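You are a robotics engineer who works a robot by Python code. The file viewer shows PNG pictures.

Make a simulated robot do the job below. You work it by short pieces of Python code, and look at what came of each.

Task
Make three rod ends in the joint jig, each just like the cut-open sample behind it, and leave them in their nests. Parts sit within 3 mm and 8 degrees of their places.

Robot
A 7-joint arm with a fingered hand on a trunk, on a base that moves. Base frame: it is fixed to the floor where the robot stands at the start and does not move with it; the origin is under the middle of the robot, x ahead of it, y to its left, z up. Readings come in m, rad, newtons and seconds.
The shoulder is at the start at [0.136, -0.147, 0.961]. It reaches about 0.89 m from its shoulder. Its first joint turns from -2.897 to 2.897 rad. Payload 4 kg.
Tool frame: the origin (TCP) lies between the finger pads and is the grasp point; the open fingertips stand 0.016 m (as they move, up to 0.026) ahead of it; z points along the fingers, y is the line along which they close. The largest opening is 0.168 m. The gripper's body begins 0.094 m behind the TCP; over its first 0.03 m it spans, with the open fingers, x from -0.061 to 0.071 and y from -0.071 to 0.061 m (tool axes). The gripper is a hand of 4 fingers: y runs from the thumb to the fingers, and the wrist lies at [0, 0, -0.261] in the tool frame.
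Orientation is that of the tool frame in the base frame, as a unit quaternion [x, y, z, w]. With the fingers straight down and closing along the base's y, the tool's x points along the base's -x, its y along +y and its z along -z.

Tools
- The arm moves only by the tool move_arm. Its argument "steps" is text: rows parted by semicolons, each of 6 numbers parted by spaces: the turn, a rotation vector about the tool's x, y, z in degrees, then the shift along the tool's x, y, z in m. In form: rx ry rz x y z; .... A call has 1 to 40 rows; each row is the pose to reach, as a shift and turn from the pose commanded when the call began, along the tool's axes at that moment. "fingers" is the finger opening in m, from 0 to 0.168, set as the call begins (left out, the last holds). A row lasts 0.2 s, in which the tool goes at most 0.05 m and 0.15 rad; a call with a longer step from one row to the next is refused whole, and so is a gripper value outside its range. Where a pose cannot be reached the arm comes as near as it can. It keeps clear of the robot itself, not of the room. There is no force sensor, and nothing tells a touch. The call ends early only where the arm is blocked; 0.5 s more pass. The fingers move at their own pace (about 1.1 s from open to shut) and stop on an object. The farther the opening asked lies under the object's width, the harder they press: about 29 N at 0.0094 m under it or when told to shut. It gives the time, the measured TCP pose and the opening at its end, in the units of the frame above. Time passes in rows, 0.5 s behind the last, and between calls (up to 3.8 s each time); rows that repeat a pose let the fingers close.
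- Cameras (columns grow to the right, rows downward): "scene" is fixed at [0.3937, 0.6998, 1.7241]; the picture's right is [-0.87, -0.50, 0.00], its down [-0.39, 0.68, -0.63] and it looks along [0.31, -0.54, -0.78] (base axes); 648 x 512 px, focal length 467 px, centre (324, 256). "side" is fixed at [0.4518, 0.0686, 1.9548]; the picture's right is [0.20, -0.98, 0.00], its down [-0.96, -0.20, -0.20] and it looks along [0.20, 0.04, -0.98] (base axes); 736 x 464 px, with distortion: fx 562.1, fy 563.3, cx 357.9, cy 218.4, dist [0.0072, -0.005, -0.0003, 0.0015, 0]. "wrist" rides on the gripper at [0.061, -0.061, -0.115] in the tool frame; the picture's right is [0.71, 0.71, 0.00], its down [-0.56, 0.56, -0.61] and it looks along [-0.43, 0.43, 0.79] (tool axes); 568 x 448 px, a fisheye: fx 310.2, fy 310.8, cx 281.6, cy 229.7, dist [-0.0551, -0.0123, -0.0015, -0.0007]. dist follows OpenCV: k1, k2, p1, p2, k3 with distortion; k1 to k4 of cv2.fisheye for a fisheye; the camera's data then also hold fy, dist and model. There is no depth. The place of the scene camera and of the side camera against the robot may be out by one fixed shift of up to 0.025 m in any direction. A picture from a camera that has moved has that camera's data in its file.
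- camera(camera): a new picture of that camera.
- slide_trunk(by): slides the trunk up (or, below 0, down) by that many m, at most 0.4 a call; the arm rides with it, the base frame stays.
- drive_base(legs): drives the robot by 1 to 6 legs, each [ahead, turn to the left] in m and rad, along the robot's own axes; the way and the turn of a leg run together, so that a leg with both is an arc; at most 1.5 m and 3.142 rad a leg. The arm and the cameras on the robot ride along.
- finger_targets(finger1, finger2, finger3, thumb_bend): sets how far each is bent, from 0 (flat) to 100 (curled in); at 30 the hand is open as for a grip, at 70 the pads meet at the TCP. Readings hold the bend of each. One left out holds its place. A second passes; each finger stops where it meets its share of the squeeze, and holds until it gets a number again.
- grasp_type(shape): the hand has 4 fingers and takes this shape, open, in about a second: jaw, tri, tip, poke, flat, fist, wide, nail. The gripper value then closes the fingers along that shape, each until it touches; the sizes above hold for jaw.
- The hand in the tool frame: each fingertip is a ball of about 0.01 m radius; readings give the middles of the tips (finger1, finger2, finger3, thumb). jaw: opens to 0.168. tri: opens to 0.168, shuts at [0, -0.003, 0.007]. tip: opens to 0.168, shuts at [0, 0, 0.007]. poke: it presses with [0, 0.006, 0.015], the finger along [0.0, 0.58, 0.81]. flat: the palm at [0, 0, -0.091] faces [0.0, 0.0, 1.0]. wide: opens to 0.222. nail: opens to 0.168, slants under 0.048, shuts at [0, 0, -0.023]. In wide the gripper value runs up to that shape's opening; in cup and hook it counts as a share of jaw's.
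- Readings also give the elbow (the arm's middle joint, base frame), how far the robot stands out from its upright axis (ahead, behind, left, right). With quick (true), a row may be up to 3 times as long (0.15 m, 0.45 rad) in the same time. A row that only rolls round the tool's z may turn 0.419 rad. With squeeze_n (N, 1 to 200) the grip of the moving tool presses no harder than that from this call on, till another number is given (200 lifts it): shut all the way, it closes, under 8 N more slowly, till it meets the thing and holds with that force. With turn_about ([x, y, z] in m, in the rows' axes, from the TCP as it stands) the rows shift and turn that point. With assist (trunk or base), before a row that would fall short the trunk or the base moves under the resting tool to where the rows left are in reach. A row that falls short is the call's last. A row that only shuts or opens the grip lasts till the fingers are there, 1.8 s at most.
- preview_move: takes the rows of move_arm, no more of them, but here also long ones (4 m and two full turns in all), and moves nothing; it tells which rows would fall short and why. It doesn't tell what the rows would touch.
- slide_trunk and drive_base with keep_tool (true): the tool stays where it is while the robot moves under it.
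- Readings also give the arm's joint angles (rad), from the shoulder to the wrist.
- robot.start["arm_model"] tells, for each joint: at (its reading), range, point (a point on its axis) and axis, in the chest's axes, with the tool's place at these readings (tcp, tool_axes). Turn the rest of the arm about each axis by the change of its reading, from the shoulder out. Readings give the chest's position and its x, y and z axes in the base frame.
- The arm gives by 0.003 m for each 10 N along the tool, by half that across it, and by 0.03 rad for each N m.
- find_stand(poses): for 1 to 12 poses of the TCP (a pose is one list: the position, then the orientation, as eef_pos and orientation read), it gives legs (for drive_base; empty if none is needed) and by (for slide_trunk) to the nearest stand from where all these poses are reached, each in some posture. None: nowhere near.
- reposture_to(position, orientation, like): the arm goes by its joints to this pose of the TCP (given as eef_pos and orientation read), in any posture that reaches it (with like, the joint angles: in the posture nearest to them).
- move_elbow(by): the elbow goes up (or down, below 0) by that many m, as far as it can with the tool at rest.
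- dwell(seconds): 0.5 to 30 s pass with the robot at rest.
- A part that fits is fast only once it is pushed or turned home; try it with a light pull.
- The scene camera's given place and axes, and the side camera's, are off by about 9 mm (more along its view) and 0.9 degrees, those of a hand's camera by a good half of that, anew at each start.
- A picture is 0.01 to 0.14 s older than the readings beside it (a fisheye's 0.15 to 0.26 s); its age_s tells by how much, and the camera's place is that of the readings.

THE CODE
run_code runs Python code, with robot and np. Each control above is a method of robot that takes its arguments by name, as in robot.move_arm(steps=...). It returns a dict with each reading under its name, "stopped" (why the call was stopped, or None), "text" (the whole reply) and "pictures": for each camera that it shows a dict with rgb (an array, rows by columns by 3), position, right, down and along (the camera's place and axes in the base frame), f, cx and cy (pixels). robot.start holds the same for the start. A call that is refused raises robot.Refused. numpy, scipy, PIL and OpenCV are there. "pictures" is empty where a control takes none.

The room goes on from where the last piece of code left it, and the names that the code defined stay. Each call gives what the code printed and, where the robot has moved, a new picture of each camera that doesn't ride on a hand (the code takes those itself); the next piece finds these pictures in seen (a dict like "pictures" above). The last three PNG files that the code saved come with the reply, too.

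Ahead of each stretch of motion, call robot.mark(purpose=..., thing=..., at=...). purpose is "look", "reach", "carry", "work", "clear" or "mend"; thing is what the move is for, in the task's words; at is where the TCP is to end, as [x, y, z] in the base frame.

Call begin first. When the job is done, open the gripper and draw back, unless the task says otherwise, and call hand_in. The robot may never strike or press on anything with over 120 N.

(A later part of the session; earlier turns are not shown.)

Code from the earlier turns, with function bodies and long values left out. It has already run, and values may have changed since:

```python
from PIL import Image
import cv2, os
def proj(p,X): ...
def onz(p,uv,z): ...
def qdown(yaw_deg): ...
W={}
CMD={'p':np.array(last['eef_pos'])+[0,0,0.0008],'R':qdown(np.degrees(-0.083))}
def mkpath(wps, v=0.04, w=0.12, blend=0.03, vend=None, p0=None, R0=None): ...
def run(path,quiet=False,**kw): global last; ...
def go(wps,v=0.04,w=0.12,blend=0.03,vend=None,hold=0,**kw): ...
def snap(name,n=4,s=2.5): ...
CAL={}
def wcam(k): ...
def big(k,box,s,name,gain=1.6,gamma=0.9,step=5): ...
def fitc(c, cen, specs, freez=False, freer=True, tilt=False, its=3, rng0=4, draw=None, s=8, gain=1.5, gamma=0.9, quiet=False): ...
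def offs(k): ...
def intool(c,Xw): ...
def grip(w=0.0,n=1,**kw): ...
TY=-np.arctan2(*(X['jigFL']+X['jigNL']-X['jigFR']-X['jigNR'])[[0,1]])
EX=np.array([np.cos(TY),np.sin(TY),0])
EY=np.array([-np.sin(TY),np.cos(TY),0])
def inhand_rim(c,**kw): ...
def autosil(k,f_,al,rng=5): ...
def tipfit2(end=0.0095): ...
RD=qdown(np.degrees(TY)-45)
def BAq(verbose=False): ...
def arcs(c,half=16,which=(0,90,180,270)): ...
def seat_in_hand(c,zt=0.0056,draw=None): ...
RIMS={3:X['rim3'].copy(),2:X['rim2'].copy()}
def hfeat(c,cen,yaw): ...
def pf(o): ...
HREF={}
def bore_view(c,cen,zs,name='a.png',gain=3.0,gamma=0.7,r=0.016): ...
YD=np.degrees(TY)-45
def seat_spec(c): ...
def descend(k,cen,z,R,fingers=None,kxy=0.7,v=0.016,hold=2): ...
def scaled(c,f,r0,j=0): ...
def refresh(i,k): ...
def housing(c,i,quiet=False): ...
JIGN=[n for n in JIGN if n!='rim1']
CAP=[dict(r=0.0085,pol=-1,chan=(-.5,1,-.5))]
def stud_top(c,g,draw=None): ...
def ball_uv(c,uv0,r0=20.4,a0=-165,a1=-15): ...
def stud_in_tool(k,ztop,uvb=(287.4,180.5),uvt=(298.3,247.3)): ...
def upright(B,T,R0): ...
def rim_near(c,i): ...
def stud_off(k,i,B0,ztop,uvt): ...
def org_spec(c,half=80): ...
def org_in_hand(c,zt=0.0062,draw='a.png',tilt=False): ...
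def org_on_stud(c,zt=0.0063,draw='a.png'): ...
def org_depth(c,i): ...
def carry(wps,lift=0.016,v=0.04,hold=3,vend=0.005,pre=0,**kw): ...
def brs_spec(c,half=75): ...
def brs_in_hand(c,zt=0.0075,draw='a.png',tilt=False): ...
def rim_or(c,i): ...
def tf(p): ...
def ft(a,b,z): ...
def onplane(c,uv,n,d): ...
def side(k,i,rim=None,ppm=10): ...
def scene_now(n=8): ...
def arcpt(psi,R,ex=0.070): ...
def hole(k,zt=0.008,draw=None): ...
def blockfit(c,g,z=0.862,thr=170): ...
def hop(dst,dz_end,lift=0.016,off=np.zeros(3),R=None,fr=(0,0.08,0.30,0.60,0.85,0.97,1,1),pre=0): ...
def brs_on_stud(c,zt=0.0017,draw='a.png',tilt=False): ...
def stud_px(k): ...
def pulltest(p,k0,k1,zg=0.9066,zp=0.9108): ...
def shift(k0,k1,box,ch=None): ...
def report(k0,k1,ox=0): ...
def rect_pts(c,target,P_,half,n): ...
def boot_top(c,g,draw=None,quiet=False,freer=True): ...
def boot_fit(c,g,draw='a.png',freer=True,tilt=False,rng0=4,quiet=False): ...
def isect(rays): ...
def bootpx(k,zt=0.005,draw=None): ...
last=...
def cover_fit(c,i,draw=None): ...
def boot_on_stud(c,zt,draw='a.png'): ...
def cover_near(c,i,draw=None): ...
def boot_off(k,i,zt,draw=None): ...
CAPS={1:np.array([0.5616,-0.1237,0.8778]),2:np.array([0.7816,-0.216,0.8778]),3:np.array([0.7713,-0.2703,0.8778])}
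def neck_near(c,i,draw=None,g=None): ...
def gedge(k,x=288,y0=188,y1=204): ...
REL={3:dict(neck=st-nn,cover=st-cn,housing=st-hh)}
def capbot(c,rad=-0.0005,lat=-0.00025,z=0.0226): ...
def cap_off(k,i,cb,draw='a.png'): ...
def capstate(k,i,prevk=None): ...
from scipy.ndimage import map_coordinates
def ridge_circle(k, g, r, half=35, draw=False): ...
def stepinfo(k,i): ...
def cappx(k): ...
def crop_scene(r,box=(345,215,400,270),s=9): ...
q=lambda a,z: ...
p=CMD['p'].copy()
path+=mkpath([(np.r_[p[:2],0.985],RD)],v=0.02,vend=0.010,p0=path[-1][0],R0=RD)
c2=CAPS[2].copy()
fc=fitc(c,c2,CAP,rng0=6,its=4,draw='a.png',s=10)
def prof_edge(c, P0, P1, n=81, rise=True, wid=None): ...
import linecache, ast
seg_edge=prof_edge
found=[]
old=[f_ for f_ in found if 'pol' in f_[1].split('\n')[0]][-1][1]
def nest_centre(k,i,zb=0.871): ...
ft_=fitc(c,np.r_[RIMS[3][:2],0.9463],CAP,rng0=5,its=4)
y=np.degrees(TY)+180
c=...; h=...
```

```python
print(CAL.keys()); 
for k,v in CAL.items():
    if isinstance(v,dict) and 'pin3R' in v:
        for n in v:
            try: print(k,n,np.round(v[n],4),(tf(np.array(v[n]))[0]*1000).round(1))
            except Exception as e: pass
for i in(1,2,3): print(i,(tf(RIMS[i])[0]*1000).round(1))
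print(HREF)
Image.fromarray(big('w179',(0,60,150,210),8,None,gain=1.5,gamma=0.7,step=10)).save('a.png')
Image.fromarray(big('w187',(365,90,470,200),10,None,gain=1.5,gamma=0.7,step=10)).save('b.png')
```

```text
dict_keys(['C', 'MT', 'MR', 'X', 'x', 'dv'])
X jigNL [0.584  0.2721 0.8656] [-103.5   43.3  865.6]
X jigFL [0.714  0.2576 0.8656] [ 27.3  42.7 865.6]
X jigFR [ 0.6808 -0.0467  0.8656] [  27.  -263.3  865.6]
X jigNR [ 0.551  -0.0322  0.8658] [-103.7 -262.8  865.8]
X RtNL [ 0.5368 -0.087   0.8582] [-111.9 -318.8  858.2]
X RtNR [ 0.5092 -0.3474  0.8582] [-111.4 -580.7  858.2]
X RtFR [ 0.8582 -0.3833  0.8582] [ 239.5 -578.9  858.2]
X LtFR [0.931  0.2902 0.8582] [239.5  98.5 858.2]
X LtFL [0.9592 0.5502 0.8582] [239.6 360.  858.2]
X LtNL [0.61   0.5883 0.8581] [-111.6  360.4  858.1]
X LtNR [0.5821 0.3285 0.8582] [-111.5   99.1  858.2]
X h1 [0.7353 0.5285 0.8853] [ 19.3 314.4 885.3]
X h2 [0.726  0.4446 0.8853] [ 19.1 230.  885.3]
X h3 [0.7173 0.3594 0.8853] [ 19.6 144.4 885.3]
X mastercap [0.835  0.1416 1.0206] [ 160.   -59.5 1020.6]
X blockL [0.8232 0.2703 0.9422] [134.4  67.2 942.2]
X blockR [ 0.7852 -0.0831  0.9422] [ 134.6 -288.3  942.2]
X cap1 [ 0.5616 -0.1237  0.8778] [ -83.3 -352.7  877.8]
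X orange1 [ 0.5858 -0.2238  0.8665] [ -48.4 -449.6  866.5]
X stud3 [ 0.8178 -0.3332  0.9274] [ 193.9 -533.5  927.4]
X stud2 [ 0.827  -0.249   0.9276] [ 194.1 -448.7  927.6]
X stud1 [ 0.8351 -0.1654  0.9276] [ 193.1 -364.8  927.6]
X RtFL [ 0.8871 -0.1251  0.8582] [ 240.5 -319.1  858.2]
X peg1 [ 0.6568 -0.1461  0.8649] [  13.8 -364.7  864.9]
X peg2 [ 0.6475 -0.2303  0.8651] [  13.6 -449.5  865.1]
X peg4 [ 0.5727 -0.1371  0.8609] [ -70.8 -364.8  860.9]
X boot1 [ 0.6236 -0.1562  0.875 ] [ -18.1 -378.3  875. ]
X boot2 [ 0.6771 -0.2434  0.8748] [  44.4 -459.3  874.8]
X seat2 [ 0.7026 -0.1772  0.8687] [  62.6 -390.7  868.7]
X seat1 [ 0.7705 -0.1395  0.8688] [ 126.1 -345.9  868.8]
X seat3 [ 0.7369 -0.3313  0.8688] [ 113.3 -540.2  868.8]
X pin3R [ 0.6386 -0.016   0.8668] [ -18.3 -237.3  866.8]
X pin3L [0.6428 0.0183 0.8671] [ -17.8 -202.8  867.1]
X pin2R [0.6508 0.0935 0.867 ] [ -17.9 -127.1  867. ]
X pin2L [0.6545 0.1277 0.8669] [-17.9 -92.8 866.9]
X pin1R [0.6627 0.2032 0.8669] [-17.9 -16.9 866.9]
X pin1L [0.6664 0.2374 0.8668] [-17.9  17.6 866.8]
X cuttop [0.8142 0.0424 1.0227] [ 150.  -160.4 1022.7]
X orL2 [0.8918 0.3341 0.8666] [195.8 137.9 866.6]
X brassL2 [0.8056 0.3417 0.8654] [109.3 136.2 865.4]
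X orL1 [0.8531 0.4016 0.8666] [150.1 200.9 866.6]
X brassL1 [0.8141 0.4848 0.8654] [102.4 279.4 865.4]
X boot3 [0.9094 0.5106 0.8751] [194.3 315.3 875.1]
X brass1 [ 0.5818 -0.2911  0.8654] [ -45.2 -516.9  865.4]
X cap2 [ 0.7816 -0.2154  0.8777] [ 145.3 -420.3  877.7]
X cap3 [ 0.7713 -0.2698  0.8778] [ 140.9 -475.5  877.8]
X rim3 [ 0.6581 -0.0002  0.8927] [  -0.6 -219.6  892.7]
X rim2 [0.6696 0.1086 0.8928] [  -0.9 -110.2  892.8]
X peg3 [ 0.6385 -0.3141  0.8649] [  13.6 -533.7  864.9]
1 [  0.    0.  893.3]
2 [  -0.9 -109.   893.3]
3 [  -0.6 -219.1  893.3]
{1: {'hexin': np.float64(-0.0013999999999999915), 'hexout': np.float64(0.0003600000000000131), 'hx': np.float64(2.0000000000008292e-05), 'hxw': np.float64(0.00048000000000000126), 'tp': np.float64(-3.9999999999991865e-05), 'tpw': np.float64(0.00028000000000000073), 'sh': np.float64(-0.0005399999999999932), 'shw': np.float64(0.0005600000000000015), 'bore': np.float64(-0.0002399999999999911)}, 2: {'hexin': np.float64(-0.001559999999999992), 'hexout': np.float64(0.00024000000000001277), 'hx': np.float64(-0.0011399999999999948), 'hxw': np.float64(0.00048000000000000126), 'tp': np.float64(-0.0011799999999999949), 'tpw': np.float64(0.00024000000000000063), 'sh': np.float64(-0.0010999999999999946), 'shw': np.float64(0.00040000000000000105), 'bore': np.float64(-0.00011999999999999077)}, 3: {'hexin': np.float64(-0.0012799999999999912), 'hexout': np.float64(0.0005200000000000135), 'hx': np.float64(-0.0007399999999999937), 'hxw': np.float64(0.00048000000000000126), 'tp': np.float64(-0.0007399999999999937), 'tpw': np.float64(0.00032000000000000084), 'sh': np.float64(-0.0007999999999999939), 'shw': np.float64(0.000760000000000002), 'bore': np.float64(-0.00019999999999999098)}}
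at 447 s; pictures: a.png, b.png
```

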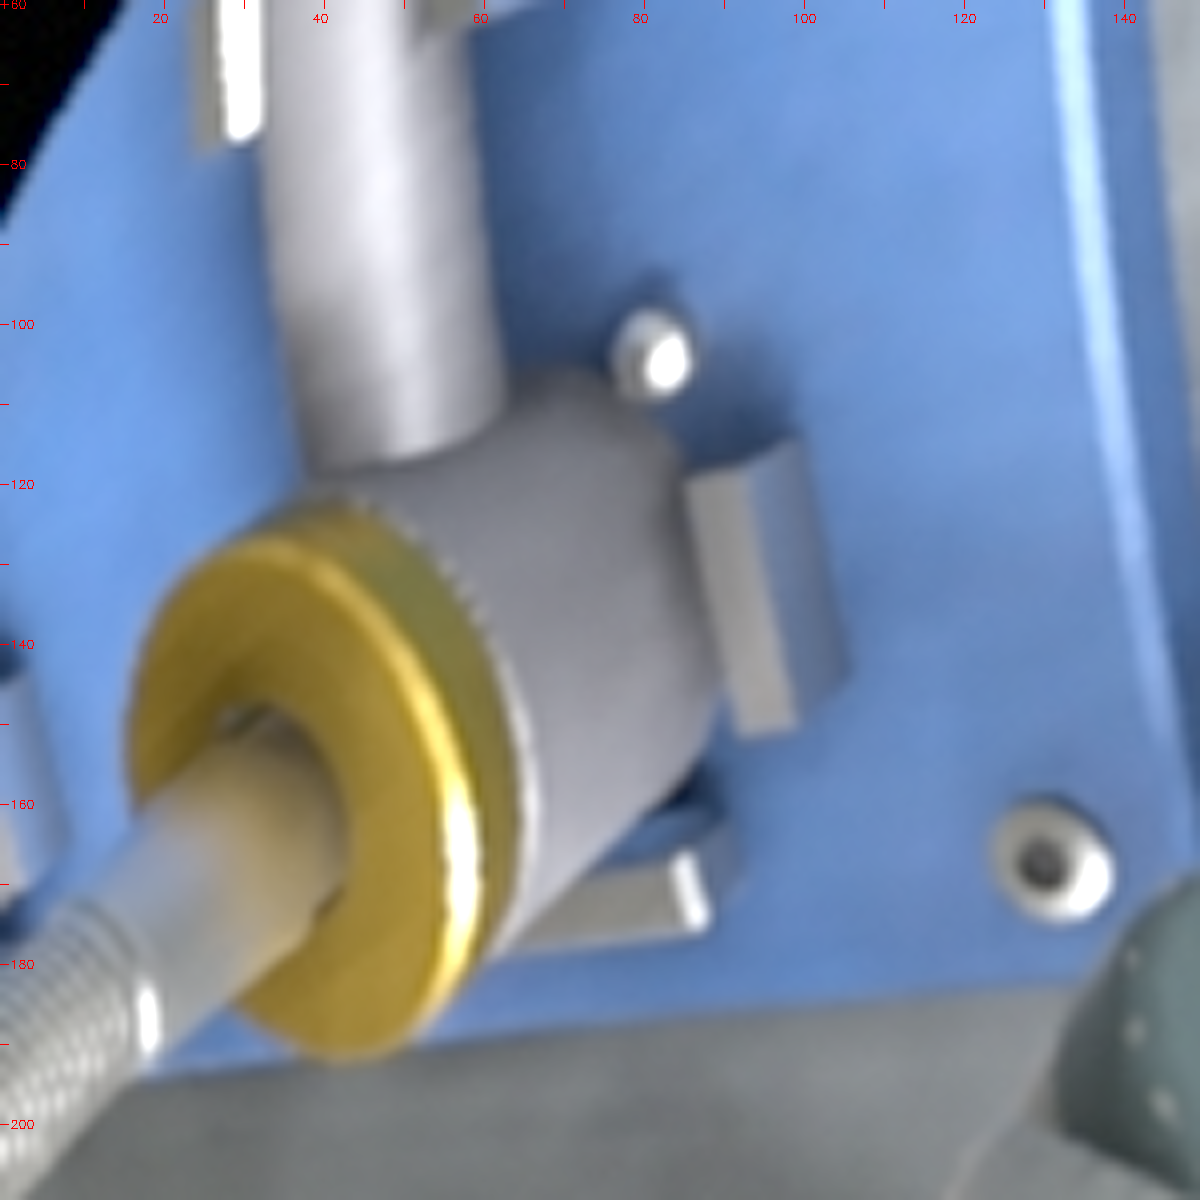

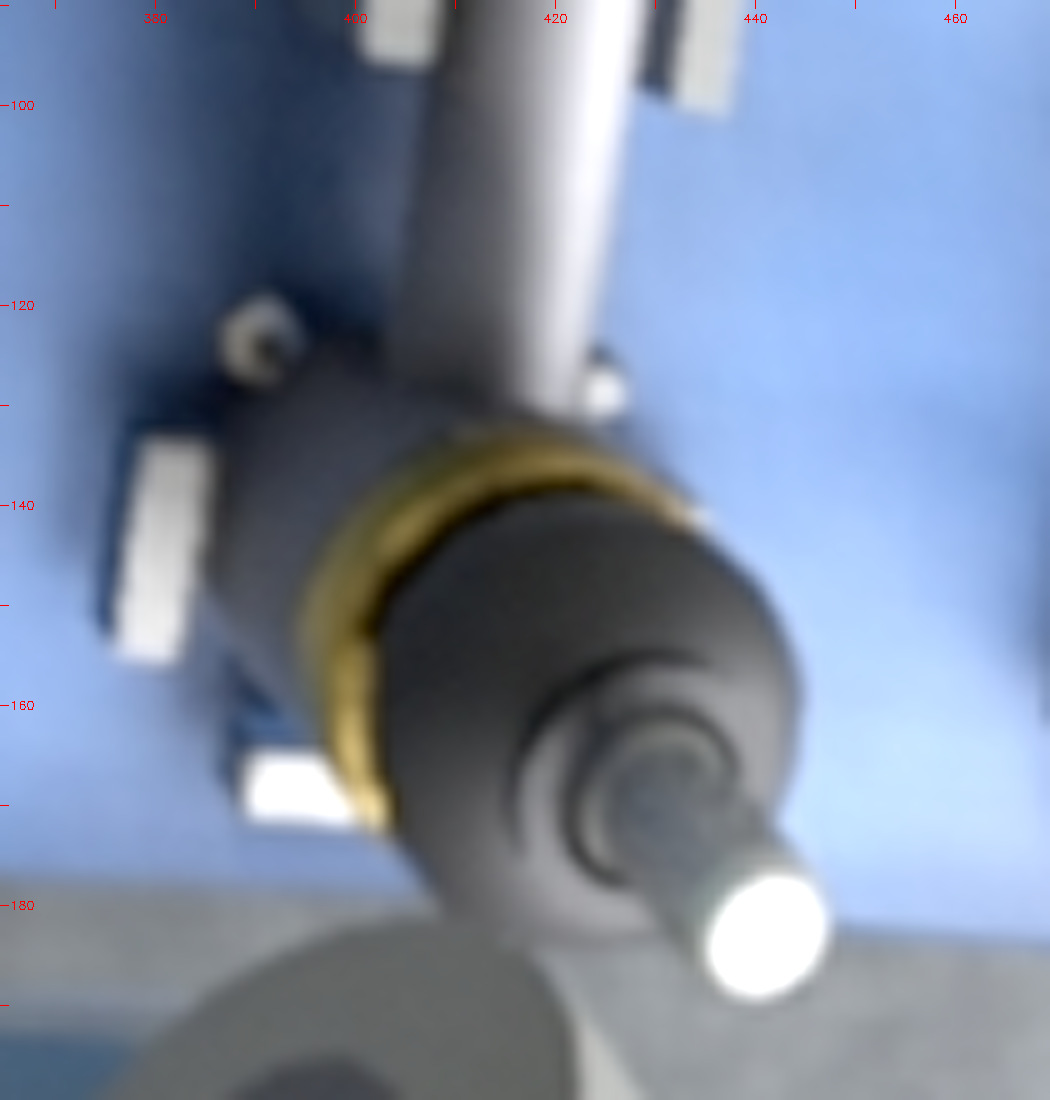

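```python
c=wcam('w179')
def T_(P_): return (tf(P_)*1000).round(1)
for nm,top,bot in(('near outer',(93,117.5),(99.5,114.5)),('far outer',(99.5,150.5),(106,143.5))):
    b=onz(c,np.array([bot],float),0.863)[0]
    zs=np.linspace(0.864,0.88,161); e=[np.linalg.norm(proj(c,np.r_[b[:2],z])[0]-top) for z in zs]; print(nm,T_(b),zs[np.argmin(e)],min(e))
for zb in(0.871,0.872,0.873):
    print(zb,'side block',T_(onz(c,np.array([(85.5,119.7),(93,117.5),(92,151.7),(99.5,150.5)]),zb))[:,:2].tolist(),'far block',T_(onz(c,np.array([(84.5,166),(88,175.3),(70,169),(70,177.7)]),zb))[:,:2].tolist())
print('pin',T_(onz(c,np.array([(81.3,104.0)]),0.867)),'screw',T_(onz(c,np.array([(130.5,167.5)]),0.8656)))
c=wcam('w187')
for zb in(0.871,0.872,0.873):
    print(zb,'side block',T_(onz(c,np.array([(378.7,133),(386,133.7),(375.7,155.3),(382.3,156)]),zb))[:,:2].tolist(),'far block',T_(onz(c,np.array([(389.3,164.7),(388.7,171.2),(396,165.2),(399,172)]),zb))[:,:2].tolist())
print('pin',T_(onz(c,np.array([(390.5,123.7)]),0.867)))
ims=[]
for k,i in(('w188',3),('w200',3),('w173',2),('w183',1)):
    ims.append(big(k,(240,112,335,185),5,None,gain=2.2,gamma=0.7,step=10))
Image.fromarray(np.vstack([np.hstack(ims[:2]),np.hstack(ims[2:])])).save('a.png')
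```

```text
near outer [[-10.1  24.6 863. ]] 0.8699 1.0864346708641213
far outer [[  8.8  25.3 863. ]] 0.8721 0.9850382202004471
0.871 side block [[-10.6, 19.2], [-10.9, 25.1], [9.8, 18.9], [9.7, 24.9]] far block [[18.4, 10.0], [24.9, 10.7], [19.1, -3.5], [25.2, -5.9]]
0.872 side block [[-10.9, 20.0], [-11.2, 25.8], [9.4, 19.7], [9.4, 25.6]] far block [[17.9, 10.8], [24.5, 11.6], [18.6, -2.5], [24.7, -4.9]]
0.873 side block [[-11.1, 20.7], [-11.4, 26.6], [9.0, 20.5], [9.0, 26.3]] far block [[17.5, 11.6], [24.0, 12.4], [18.2, -1.6], [24.2, -4.0]]
pin [[-20.  15. 867.]] screw [[ 25.   40.8 865.6]]
0.871 side block [[-10.4, -139.2], [-10.3, -132.3], [11.1, -139.0], [11.4, -132.6]] far block [[19.6, -124.3], [26.2, -123.6], [19.6, -117.4], [26.4, -113.0]]
0.872 side block [[-10.7, -139.5], [-10.7, -132.7], [10.7, -139.3], [10.9, -132.9]] far block [[19.1, -124.7], [25.8, -124.1], [19.1, -117.9], [25.9, -113.4]]
0.873 side block [[-11.0, -139.9], [-11.0, -133.1], [10.3, -139.7], [10.5, -133.3]] far block [[18.6, -125.1], [25.3, -124.5], [18.7, -118.3], [25.4, -113.9]]
pin [[ -18.9 -127.9  867. ]]
at 447 s; pictures: a.png
```

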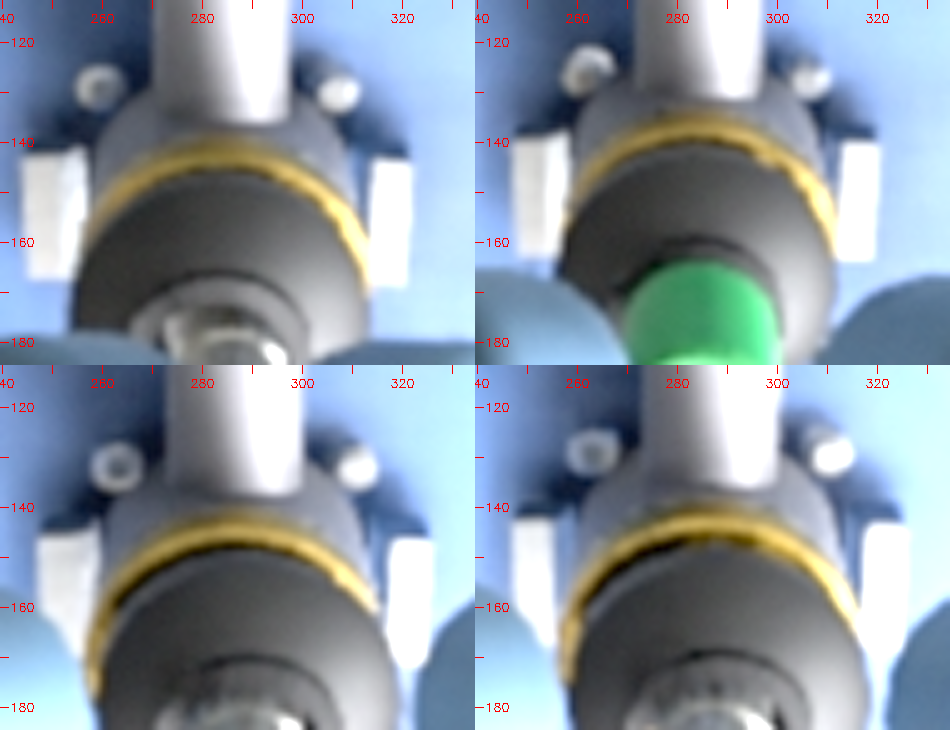

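```python
print(list(CAL['C'].keys()))
def rect_view(k,i,z,half=0.036,s=7000,gain=1.5):
    c=wcam(k); o=ft(0,{1:0.00035,2:-0.10995,3:-0.22005}[i],z); o=np.array(o).ravel(); n=int(2*half*s); u=(np.arange(n)-n/2+0.5)/s
    Pg=o[None,None]-u[:,None,None]*EX[None,None]-u[None,:,None]*EY[None,None]; q=proj(c,Pg.reshape(-1,3)).reshape(n,n,2).astype(np.float32)
    src=(c['rgbf'] if 'rgbf' in c else c['rgb']).astype(np.float32)
    im=cv2.remap(src,q[...,0],q[...,1],cv2.INTER_CUBIC); im=np.clip(255*(np.clip(im,0,None)/255*gain)**0.75,0,255).astype(np.uint8).copy()
    for m in range(-30,31,10):
        j=int(n/2-m*1e-3*s)
        for a in range(0,n,8): im[j,a]=(255,0,0); im[a,j]=(255,0,0)
    cv2.putText(im,'%s n%d'%(k,i),(5,15),0,0.5,(255,255,0),1); return im
L_=[]
for k in CAL['C']:
    if k not in W: continue
    c=wcam(k)
    for i in(1,2,3):
        q=proj(c,np.r_[RIMS[i][:2],0.871])[0]; d=np.linalg.norm(np.array(c['position'])-np.r_[RIMS[i][:2],0.871])
        if 30<q[0]<540 and 20<q[1]<420: L_.append((k,W[k]['r']['t'],i,q.round(0).tolist(),round(d,3)))
print(L_)
```

```text
['w0', 'w1', 'w10', 'w11', 'w12', 'w13', 'w14', 'w15', 'w16', 'w17', 'w19', 'w2', 'w20', 'w21', 'w22', 'w23', 'w25', 'w26', 'w27', 'w28', 'w3', 'w31', 'w32', 'w33', 'w34', 'w37', 'w38', 'w39', 'w4', 'w40', 'w5', 'w6', 'w7', 'w8', 'w9', 'scene', 'side', 'w44', 'w45']
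[('w0', 0.0, 1, [330.0, 350.0], np.float64(0.67)), ('w0', 0.0, 2, [300.0, 329.0], np.float64(0.59)), ('w0', 0.0, 3, [262.0, 301.0], np.float64(0.521)), ('w1', 6.5, 1, [416.0, 233.0], np.float64(0.532)), ('w1', 6.5, 2, [385.0, 191.0], np.float64(0.463)), ('w1', 6.5, 3, [340.0, 137.0], np.float64(0.411)), ('w10', 24.2, 2, [471.0, 213.0], np.float64(0.195)), ('w10', 24.2, 3, [289.0, 211.0], np.float64(0.159)), ('w13', 33.8, 1, [456.0, 202.0], np.float64(0.206)), ('w13', 33.8, 2, [286.0, 197.0], np.float64(0.173)), ('w13', 33.8, 3, [111.0, 201.0], np.float64(0.203)), ('w14', 35.6, 1, [467.0, 208.0], np.float64(0.202)), ('w14', 35.6, 2, [295.0, 203.0], np.float64(0.165)), ('w14', 35.6, 3, [112.0, 207.0], np.float64(0.195)), ('w15', 37.3, 1, [469.0, 215.0], np.float64(0.197)), ('w15', 37.3, 2, [292.0, 211.0], np.float64(0.16)), ('w15', 37.3, 3, [105.0, 215.0], np.float64(0.192)), ('w16', 38.5, 1, [471.0, 217.0], np.float64(0.196)), ('w16', 38.5, 2, [292.0, 214.0], np.float64(0.159)), ('w16', 38.5, 3, [105.0, 217.0], np.float64(0.19)), ('w19', 48.7, 1, [287.0, 197.0], np.float64(0.175)), ('w19', 48.7, 2, [116.0, 199.0], np.float64(0.204)), ('w2', 8.7, 1, [458.0, 89.0], np.float64(0.29)), ('w2', 8.7, 2, [341.0, 68.0], np.float64(0.249)), ('w2', 8.7, 3, [200.0, 68.0], np.float64(0.253)), ('w20', 50.7, 1, [290.0, 211.0], np.float64(0.161)), ('w20', 50.7, 2, [106.0, 212.0], np.float64(0.192)), ('w21', 51.8, 1, [291.0, 210.0], np.float64(0.161)), ('w21', 51.8, 2, [107.0, 211.0], np.float64(0.191)), ('w22', 55.6, 3, [533.0, 124.0], np.float64(0.233)), ('w25', 62.8, 1, [288.0, 188.0], np.float64(0.185)), ('w25', 62.8, 2, [122.0, 190.0], np.float64(0.212)), ('w26', 64.3, 1, [289.0, 199.0], np.float64(0.176)), ('w26', 64.3, 2, [117.0, 200.0], np.float64(0.204)), ('w27', 65.6, 1, [290.0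, 201.0], np.float64(0.175)), ('w27', 65.6, 2, [117.0, 202.0], np.float64(0.203)), ('w3', 11.2, 1, [92.0, 151.0], np.float64(0.244)), ('w31', 76.5, 1, [451.0, 197.0], np.float64(0.218)), ('w31', 76.5, 2, [291.0, 191.0], np.float64(0.185)), ('w31', 76.5, 3, [124.0, 194.0], np.float64(0.212)), ('w32', 78.2, 1, [455.0, 204.0], np.float64(0.211)), ('w32', 78.2, 2, [290.0, 198.0], np.float64(0.177)), ('w32', 78.2, 3, [118.0, 201.0], np.float64(0.206)), ('w33', 79.4, 1, [455.0, 205.0], np.float64(0.21)), ('w33', 79.4, 2, [290.0, 199.0], np.float64(0.176)), ('w33', 79.4, 3, [117.0, 202.0], np.float64(0.205)), ('w37', 90.2, 2, [451.0, 195.0], np.float64(0.218)), ('w37', 90.2, 3, [290.0, 190.0], np.float64(0.185)), ('w38', 91.7, 2, [455.0, 202.0], np.float64(0.211)), ('w38', 91.7, 3, [288.0, 197.0], np.float64(0.177)), ('w39', 92.7, 2, [456.0, 203.0], np.float64(0.21)), ('w39', 92.7, 3, [288.0, 198.0], np.float64(0.176)), ('w4', 13.0, 1, [37.0, 170.0], np.float64(0.207)), ('w6', 16.5, 1, [52.0, 136.0], np.float64(0.228)), ('w7', 19.8, 2, [455.0, 195.0], np.float64(0.208)), ('w7', 19.8, 3, [285.0, 192.0], np.float64(0.176)), ('w8', 21.6, 2, [465.0, 205.0], np.float64(0.2)), ('w8', 21.6, 3, [288.0, 203.0], np.float64(0.166)), ('w9', 23.1, 2, [471.0, 211.0], np.float64(0.196)), ('w9', 23.1, 3, [290.0, 210.0], np.float64(0.16)), ('w44', 106.4, 1, [283.0, 157.0], np.float64(0.229)), ('w44', 106.4, 2, [142.0, 165.0], np.float64(0.246)), ('w44', 106.4, 3, [45.0, 180.0], np.float64(0.306)), ('w45', 108.7, 1, [286.0, 174.0], np.float64(0.201)), ('w45', 108.7, 2, [128.0, 182.0], np.float64(0.221))]
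at 447 s; pictures: none, as the robot has not moved
```

```python
VV=[('w2',1),('w2',2),('w2',3),('w3',1),('w13',1),('w7',2)]
ims=[rect_view(k,i,0.871) for k,i in VV]
Image.fromarray(np.vstack([np.hstack(ims[:3]),np.hstack(ims[3:])])).save('a.png')
```

```text
at 447 s; pictures: a.png
```

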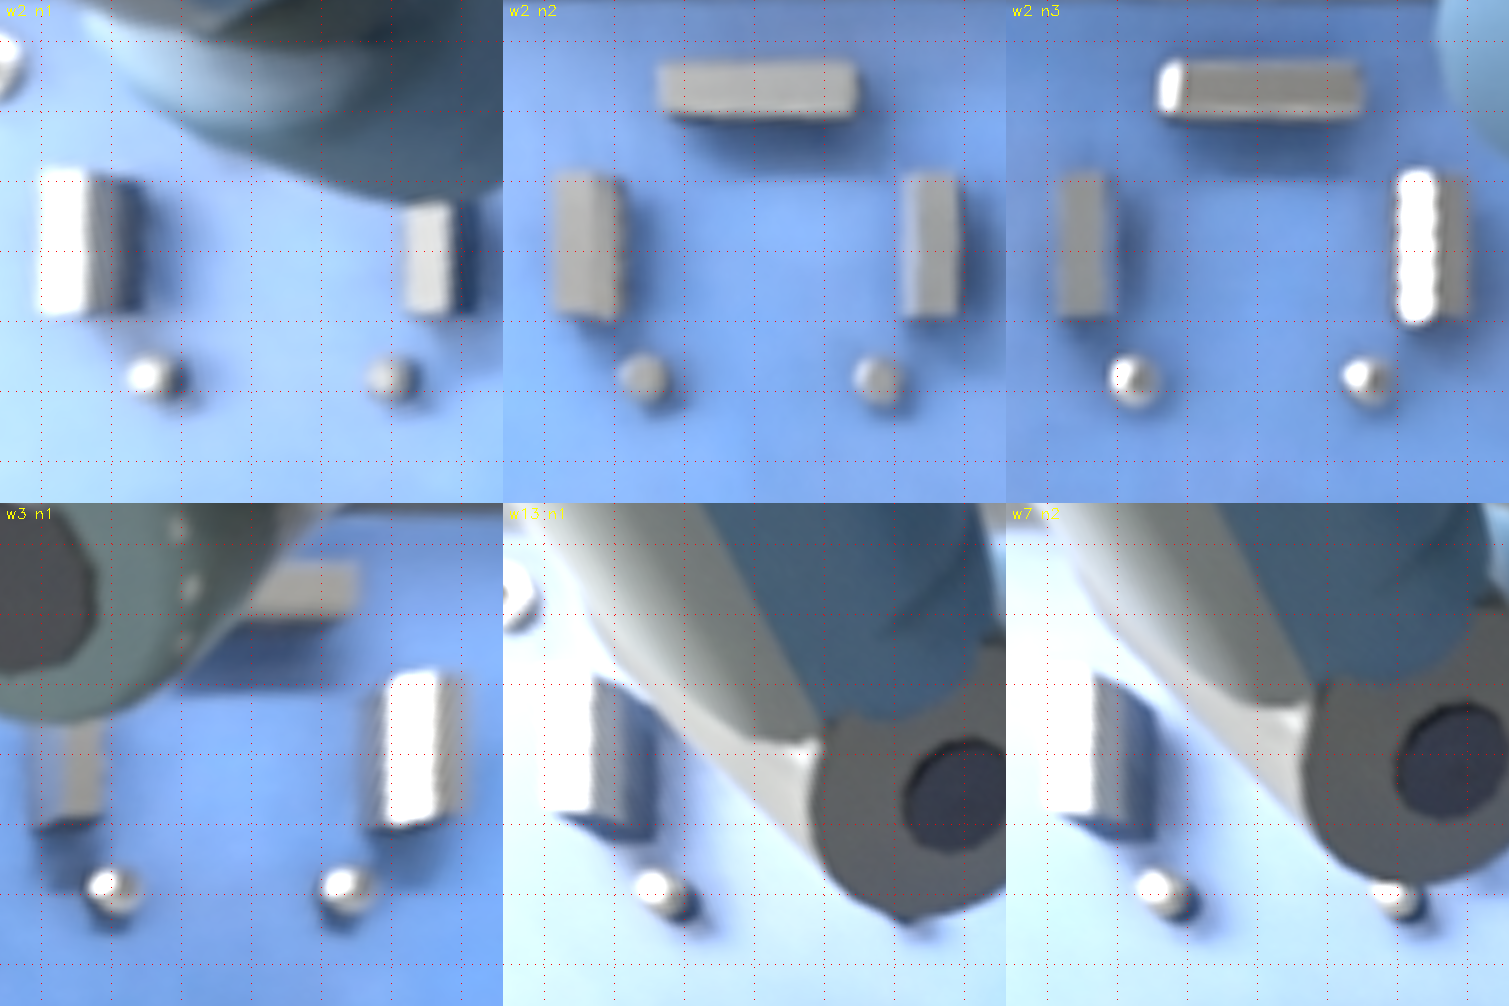

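```python
R25=qdown(YD-25)
dp,dR=offs('w201'); p1=np.r_[fc['cen'][:2],0.8775]-dp*np.array([0.7,0.7,0])
go([(np.r_[p1[:2],0.895],R25),(p1,R25)],v=0.016,w=0.16,vend=0.004,blend=0.004,hold=2,fingers=0.029)
snap('w202'); c=wcam('w202'); fc2=fitc(c,fc['cen'],CAP,rng0=5,its=4,draw='a.png',s=10); print((intool(c,fc2['cen'])*1000).round(2),last['fingertips'],c['tool'][0],gedge('w202',289))
```

```text
t 449.0 stopped None cmd [ 0.7803 -0.2168  0.8775] err mm [-1.   1.5  0.3] rot mrad [ 1.  2. -0.] grip 0.0285 q [1.171, -0.789, 0.656, 1.543, -0.002, 0.946, -0.705] zc 1.0916
NOTE ["joints allow a turn about the tool's z of: [3.84, -2.269]"]
centre [ 0.781  -0.2162  0.8783] r mm [8.69] tilt deg [-0.  0.] n 58 inl 53 med 0.19
[-1.57  0.64 -0.64] [[0.0238, -0.0003, 0.0068], [-0.0001, 0.0237, 0.0066], [-0.0234, -0.0003, 0.0077], [0.0, -0.0234, 0.0071]] [ 0.78   -0.2148  0.8777] 198.68457372953222
at 449 s; pictures: scene, side, w.png, a.png
```

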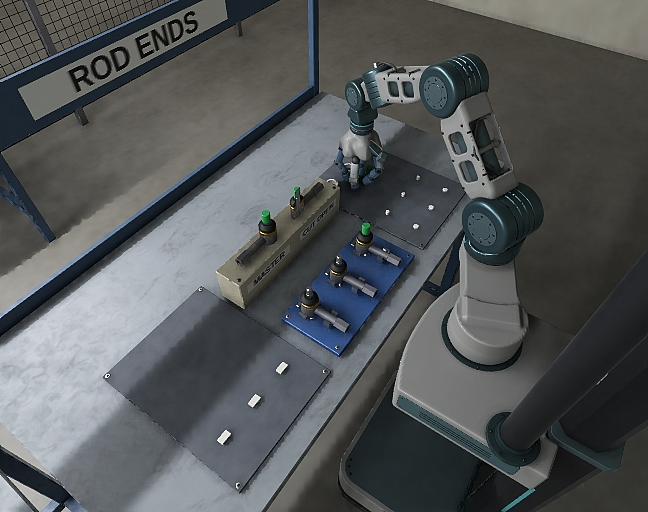

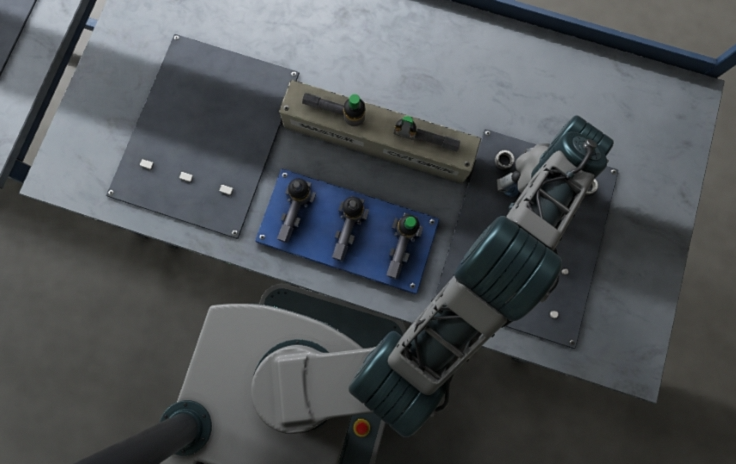

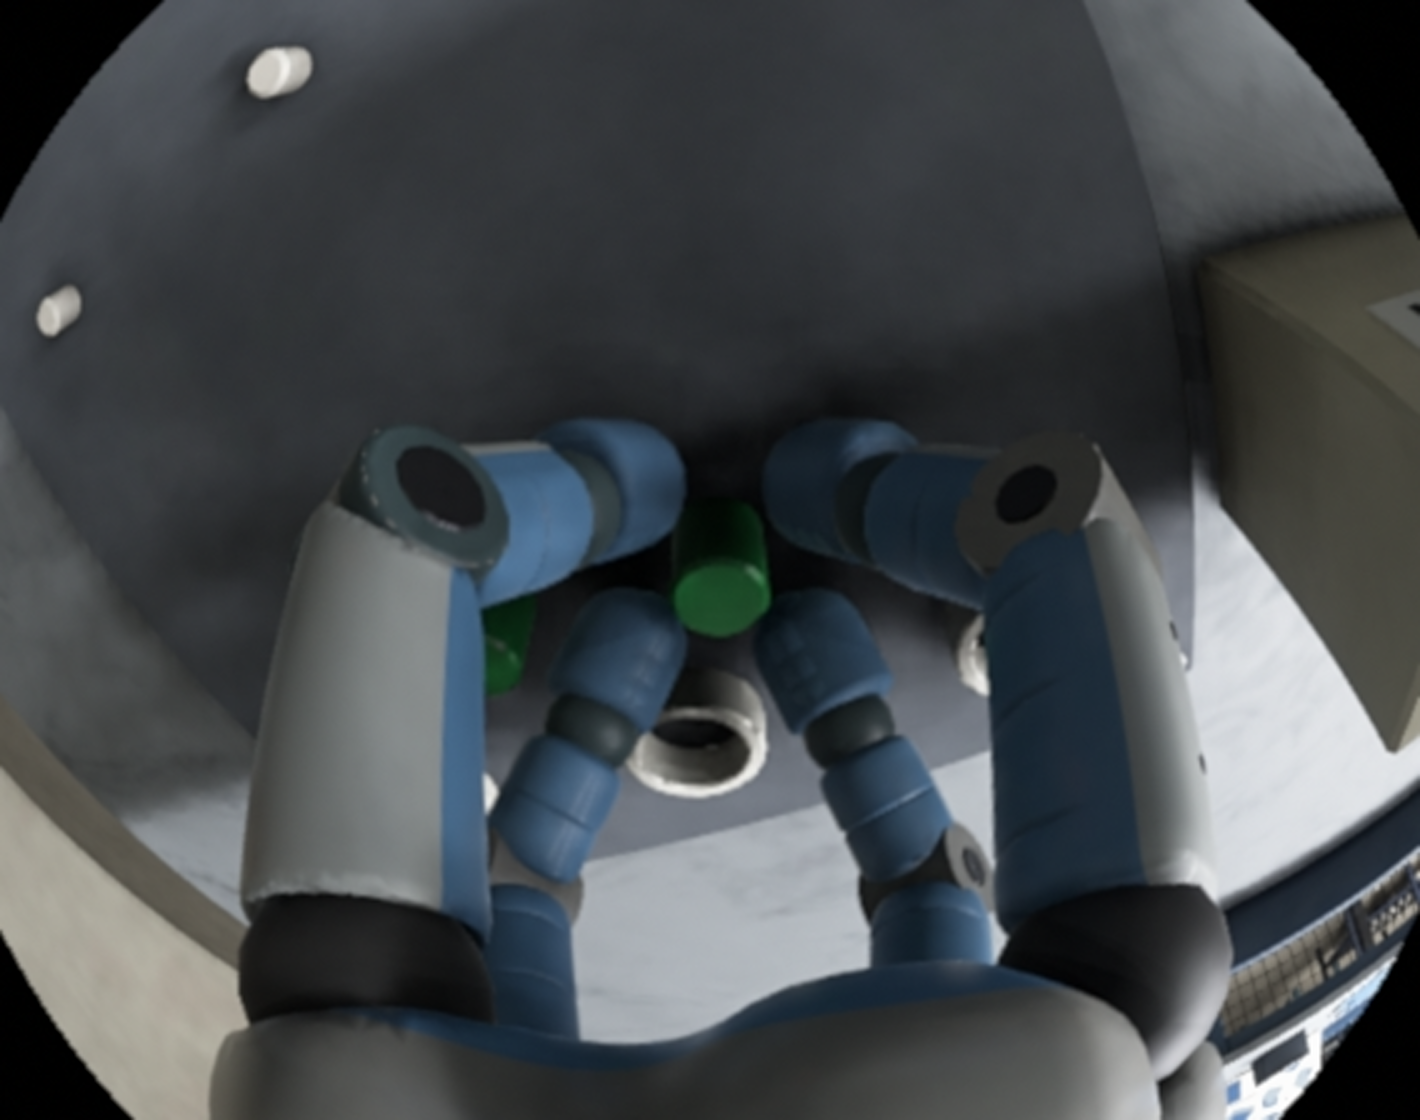

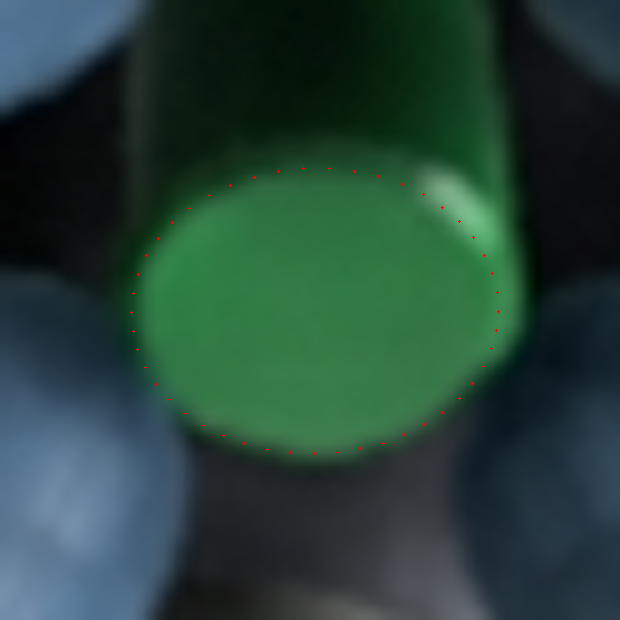

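```python
grip(0,n=2,squeeze_n=10)
snap('w203'); f_=cappx('w203'); print(gedge('w203'))
ok=0.013<last['grip_width']<0.020 and np.linalg.norm(proj(wcam('w203'),f_['cen'])[0]-[288.1,237.8])<2.5
print(ok)
if ok:
    n1=RIMS[1][:2]
    robot.mark(purpose='carry',thing='green cap',at=[float(n1[0]),float(n1[1]),0.945])
    p=CMD['p'].copy()
    carry([(np.r_[p[:2]+[-0.01,0.004],0.935],qdown(YD-22)),(np.r_[0.685,-0.11,1.003],qdown(YD-8)),(np.r_[0.672,0.10,1.012],RD),(np.r_[n1,1.012],RD),(np.r_[n1,1.003],RD)],v=0.045,hold=3)
    snap('w204'); cappx('w204'); print(gedge('w204')); c=wcam('w204')
    st=stud_top(c,np.r_[n1,0.9433],draw='a.png'); print(st,c['tool'][0],last['fingertips'])
    Image.fromarray(np.hstack([big(k,(240,110,340,265),6,None,gain=1.6,gamma=0.75,step=10) for k in('w187','w204')])).save('b.png')
```

```text
t 450.4 stopped None cmd [ 0.7803 -0.2168  0.8775] err mm [-1.1  1.5  0.4] rot mrad [1. 2. 2.] grip 0.0131 q [1.171, -0.789, 0.654, 1.543, -0.002, 0.946, -0.705] zc 1.0916
NOTE ["joints allow a turn about the tool's z of: [3.84, -2.269]"]
tips [[0.0147, 0.0009, 0.0071], [0.0, 0.0165, 0.0059], [-0.0163, 0.0008, 0.0068], [0.0, -0.015, 0.0058]] [67.0, 67.0, 67.0, 67.0]
w203 tool [ 0.7799 -0.2148  0.8778] offs [-0.0004  0.002   0.0003] cap top px [288.61 239.19] [0.0092] 0.0131
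188.05053686542783
True
t 455.1 stopped None cmd [0.6823 0.218  1.003 ] err mm [0.7 0.9 1.4] rot mrad [4. 0. 2.] grip 0.0134 q [0.654, -1.435, -0.056, 2.068, -0.005, 1.127, 0.024] zc 1.0916
NOTE ["joints allow a turn about the tool's z of: [2.967, -2.967]"]
w204 tool [0.6828 0.2189 1.004 ] offs [0.0005 0.0009 0.001 ] cap top px [289.59 240.18] [0.0093] 0.0134
199.1391564360008
centre [0.6815 0.218  0.9425] r mm [5.8] tilt deg [-0. -0.] n 36 inl 36 med 0.14
stud top in tool [-0.1 -1.8 61.5]
[0.6815 0.218  0.9433] [0.6828 0.2189 1.004 ] [[0.0147, 0.0009, 0.0071], [0.0, 0.0165, 0.0059], [-0.0163, -0.0001, 0.0067], [0.0, -0.015, 0.0058]]
at 455 s; pictures: scene, side, w.png, a.png, b.png
```

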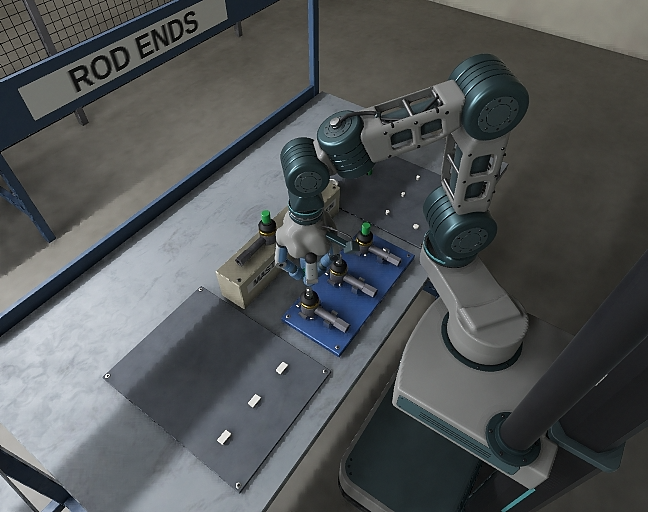

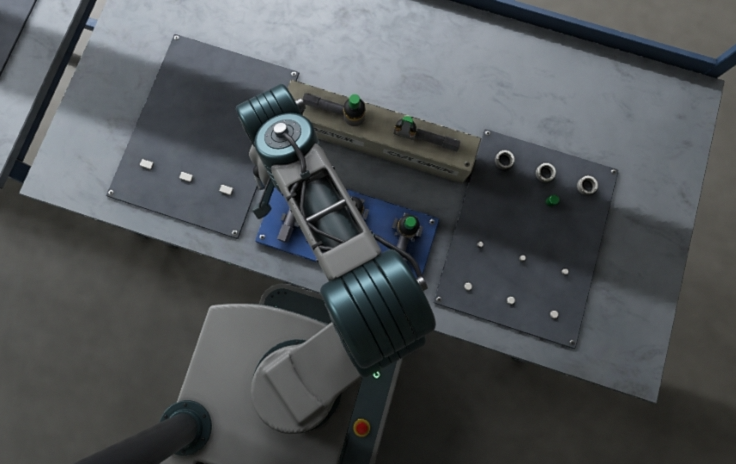

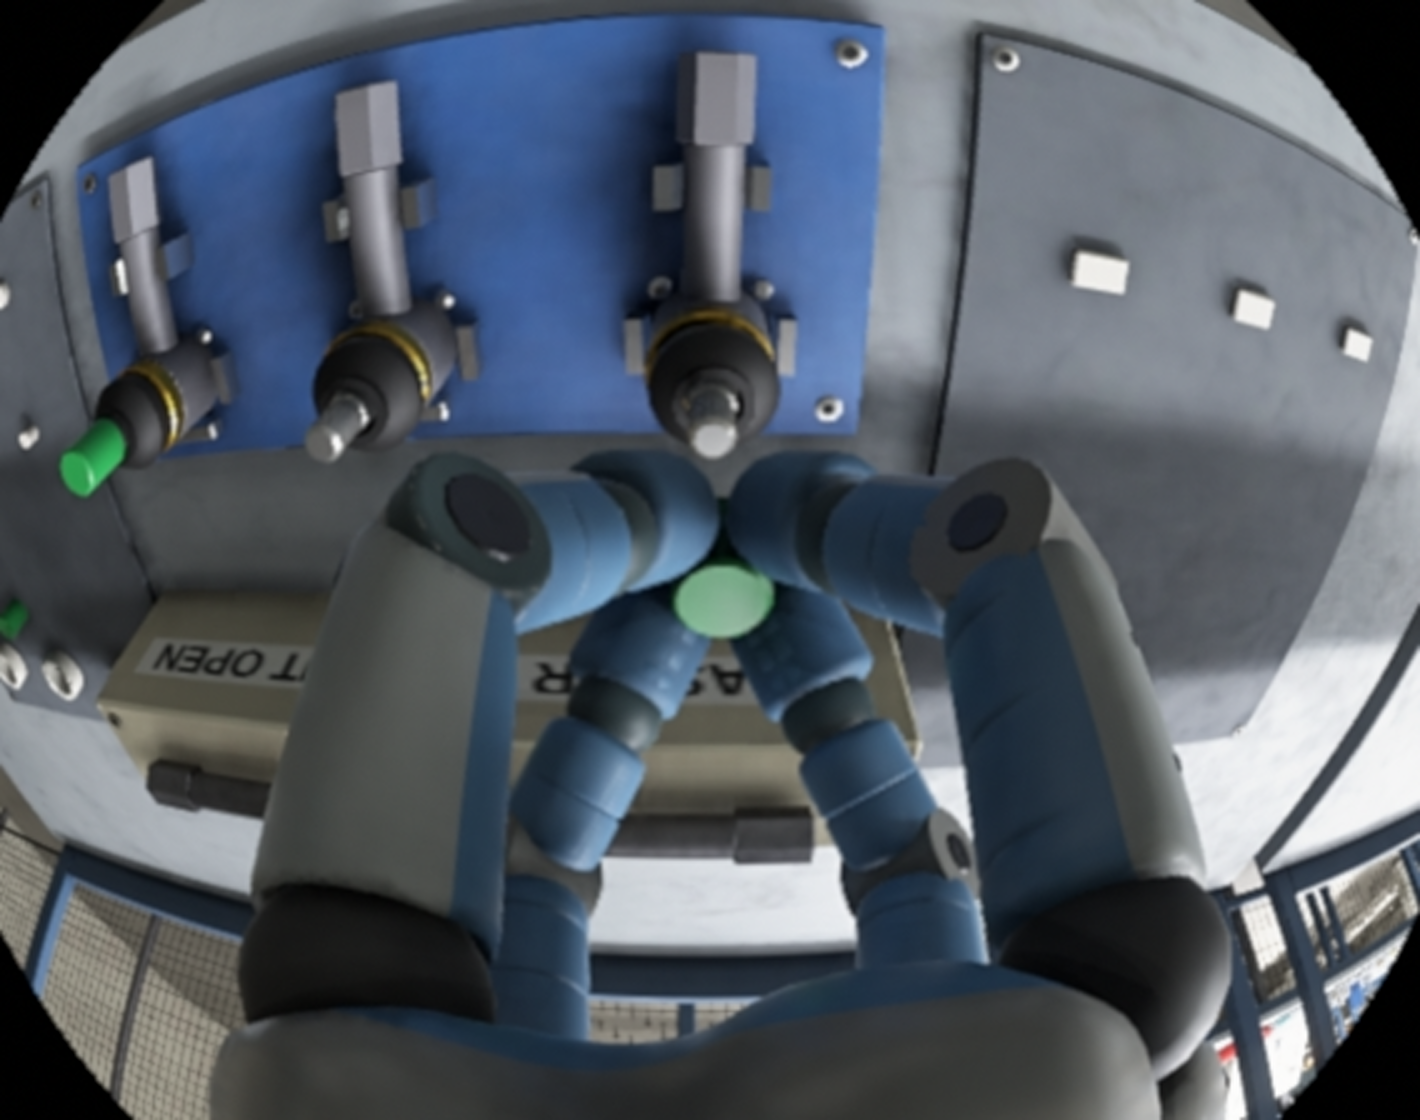

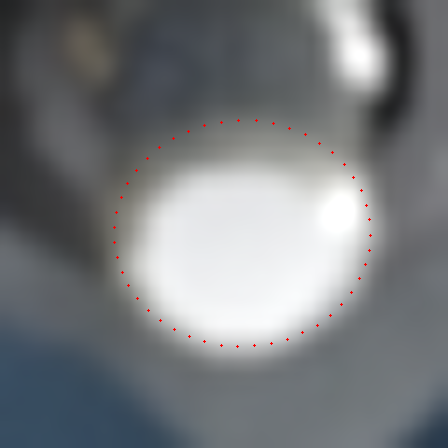

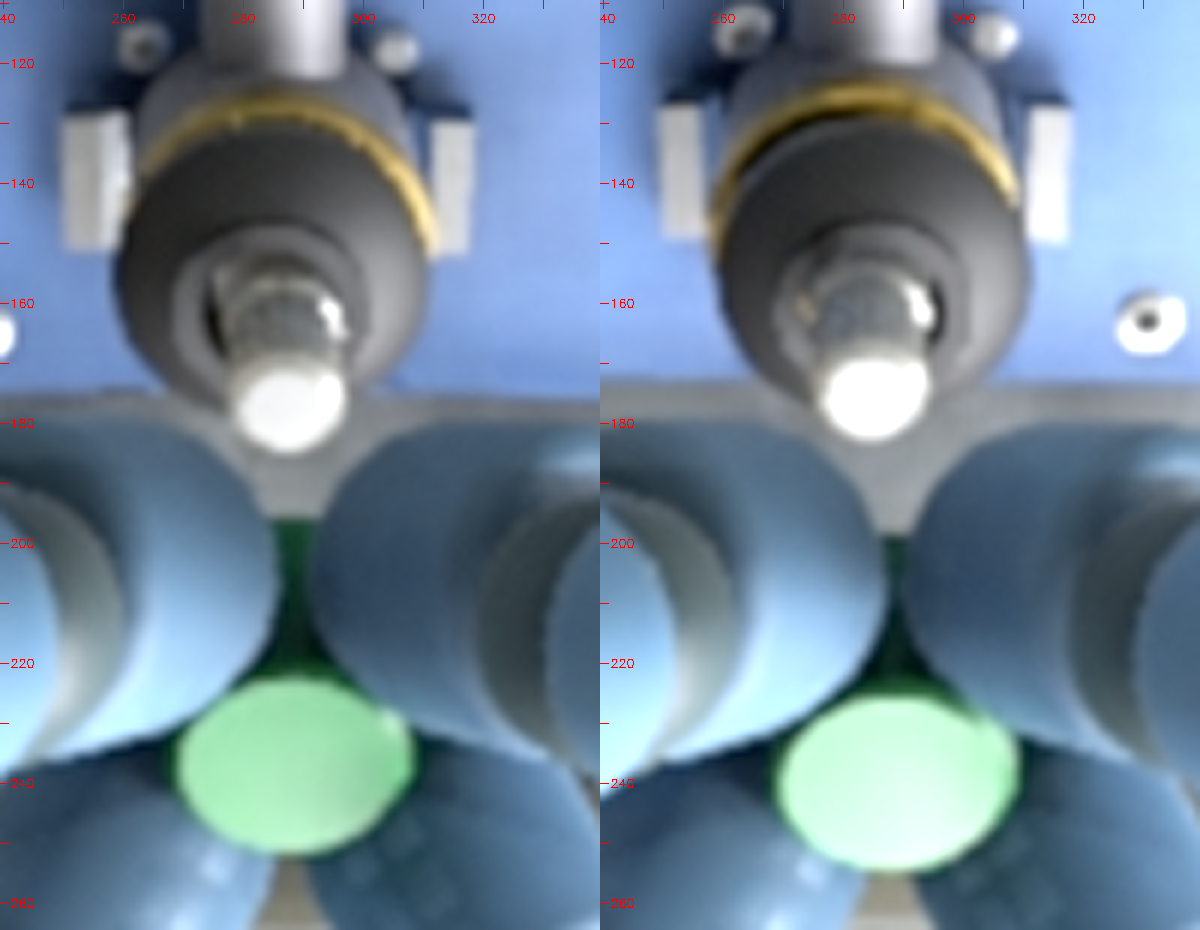

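```python
c=wcam('w204'); nn=neck_near(c,1); cn=cover_near(c,1); hh=housing(c,1,quiet=True)
st_true=st+0.0010*EX
REL[1]=dict(neck=st_true-nn,cover=st_true-cn,housing=st_true-hh)
for nm in REL[1]: print(nm,(np.array([REL[1][nm]@EX,REL[1][nm]@EY])*1000).round(2))
stepinfo('w204',1)
CB=(-0.0018,0.00015,0.0223)
d=st_true-capbot(c,*CB); print((tf(st_true)-tf(capbot(c,*CB)))*1000)
p=CMD['p'].copy(); p[:2]+=0.9*d[:2]
go([(np.r_[p[:2],0.99],RD),(np.r_[p[:2],0.9695],RD)],v=0.012,vend=0.003,blend=0.004,hold=2)
snap('w205'); D=capstate('w205',1,'w204'); stepinfo('w205',1)
```

```text
centre [0.683  0.2182 0.9208] r mm [11.5] tilt deg [-0. -0.] n 26 inl 24 med 0.15
neck [-0.5  -0.36]
cover [-0.55  0.36]
housing [ 0.13 -0.65]
centre [0.683  0.2182 0.9208] r mm [11.5] tilt deg [-0. -0.] n 26 inl 24 med 0.15
w204 step-neck [-0.48 -0.62] step-housing [ 0.15 -0.91] 0.105 step-tool [-1.03 -1.29 80.54]
[[ -2.0582  -1.3077 -38.4451]]
t 456.8 stopped None cmd [0.6803 0.217  0.9695] err mm [-0.4 -1.5  0. ] rot mrad [4. 0. 2.] grip 0.0134 q [0.663, -1.447, -0.014, 2.154, -0.003, 1.0, 0.028] zc 1.0916
NOTE ["joints allow a turn about the tool's z of: [2.967, -2.967]"]
centre [0.6821 0.2179 0.9208] r mm [11.5] tilt deg [-0. -0.] n 24 inl 22 med 0.16
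w205 stud - cap by neck/cover/housing [[0.89, 1.2], [2.04, 1.33], [0.95, 0.62]] cap bottom z 0.9468 offs [-0.0016 -0.0006 -0.0004]
cap top px [288.74 239.69] r [0.0097] gedge 198.5 [[0.0147, 0.0009, 0.0071], [0.0, 0.0165, 0.0059], [-0.0163, -0.0001, 0.0067], [0.0, -0.015, 0.0058]]
centre [0.6821 0.2179 0.9208] r mm [11.5] tilt deg [-0. -0.] n 24 inl 22 med 0.16
w205 step-neck [-0.03 -0.17] step-housing [0.55 0.12] 0.11 step-tool [-1.23  3.31 45.63]
at 457 s; pictures: scene, side, w.png, a.png, b.png
```

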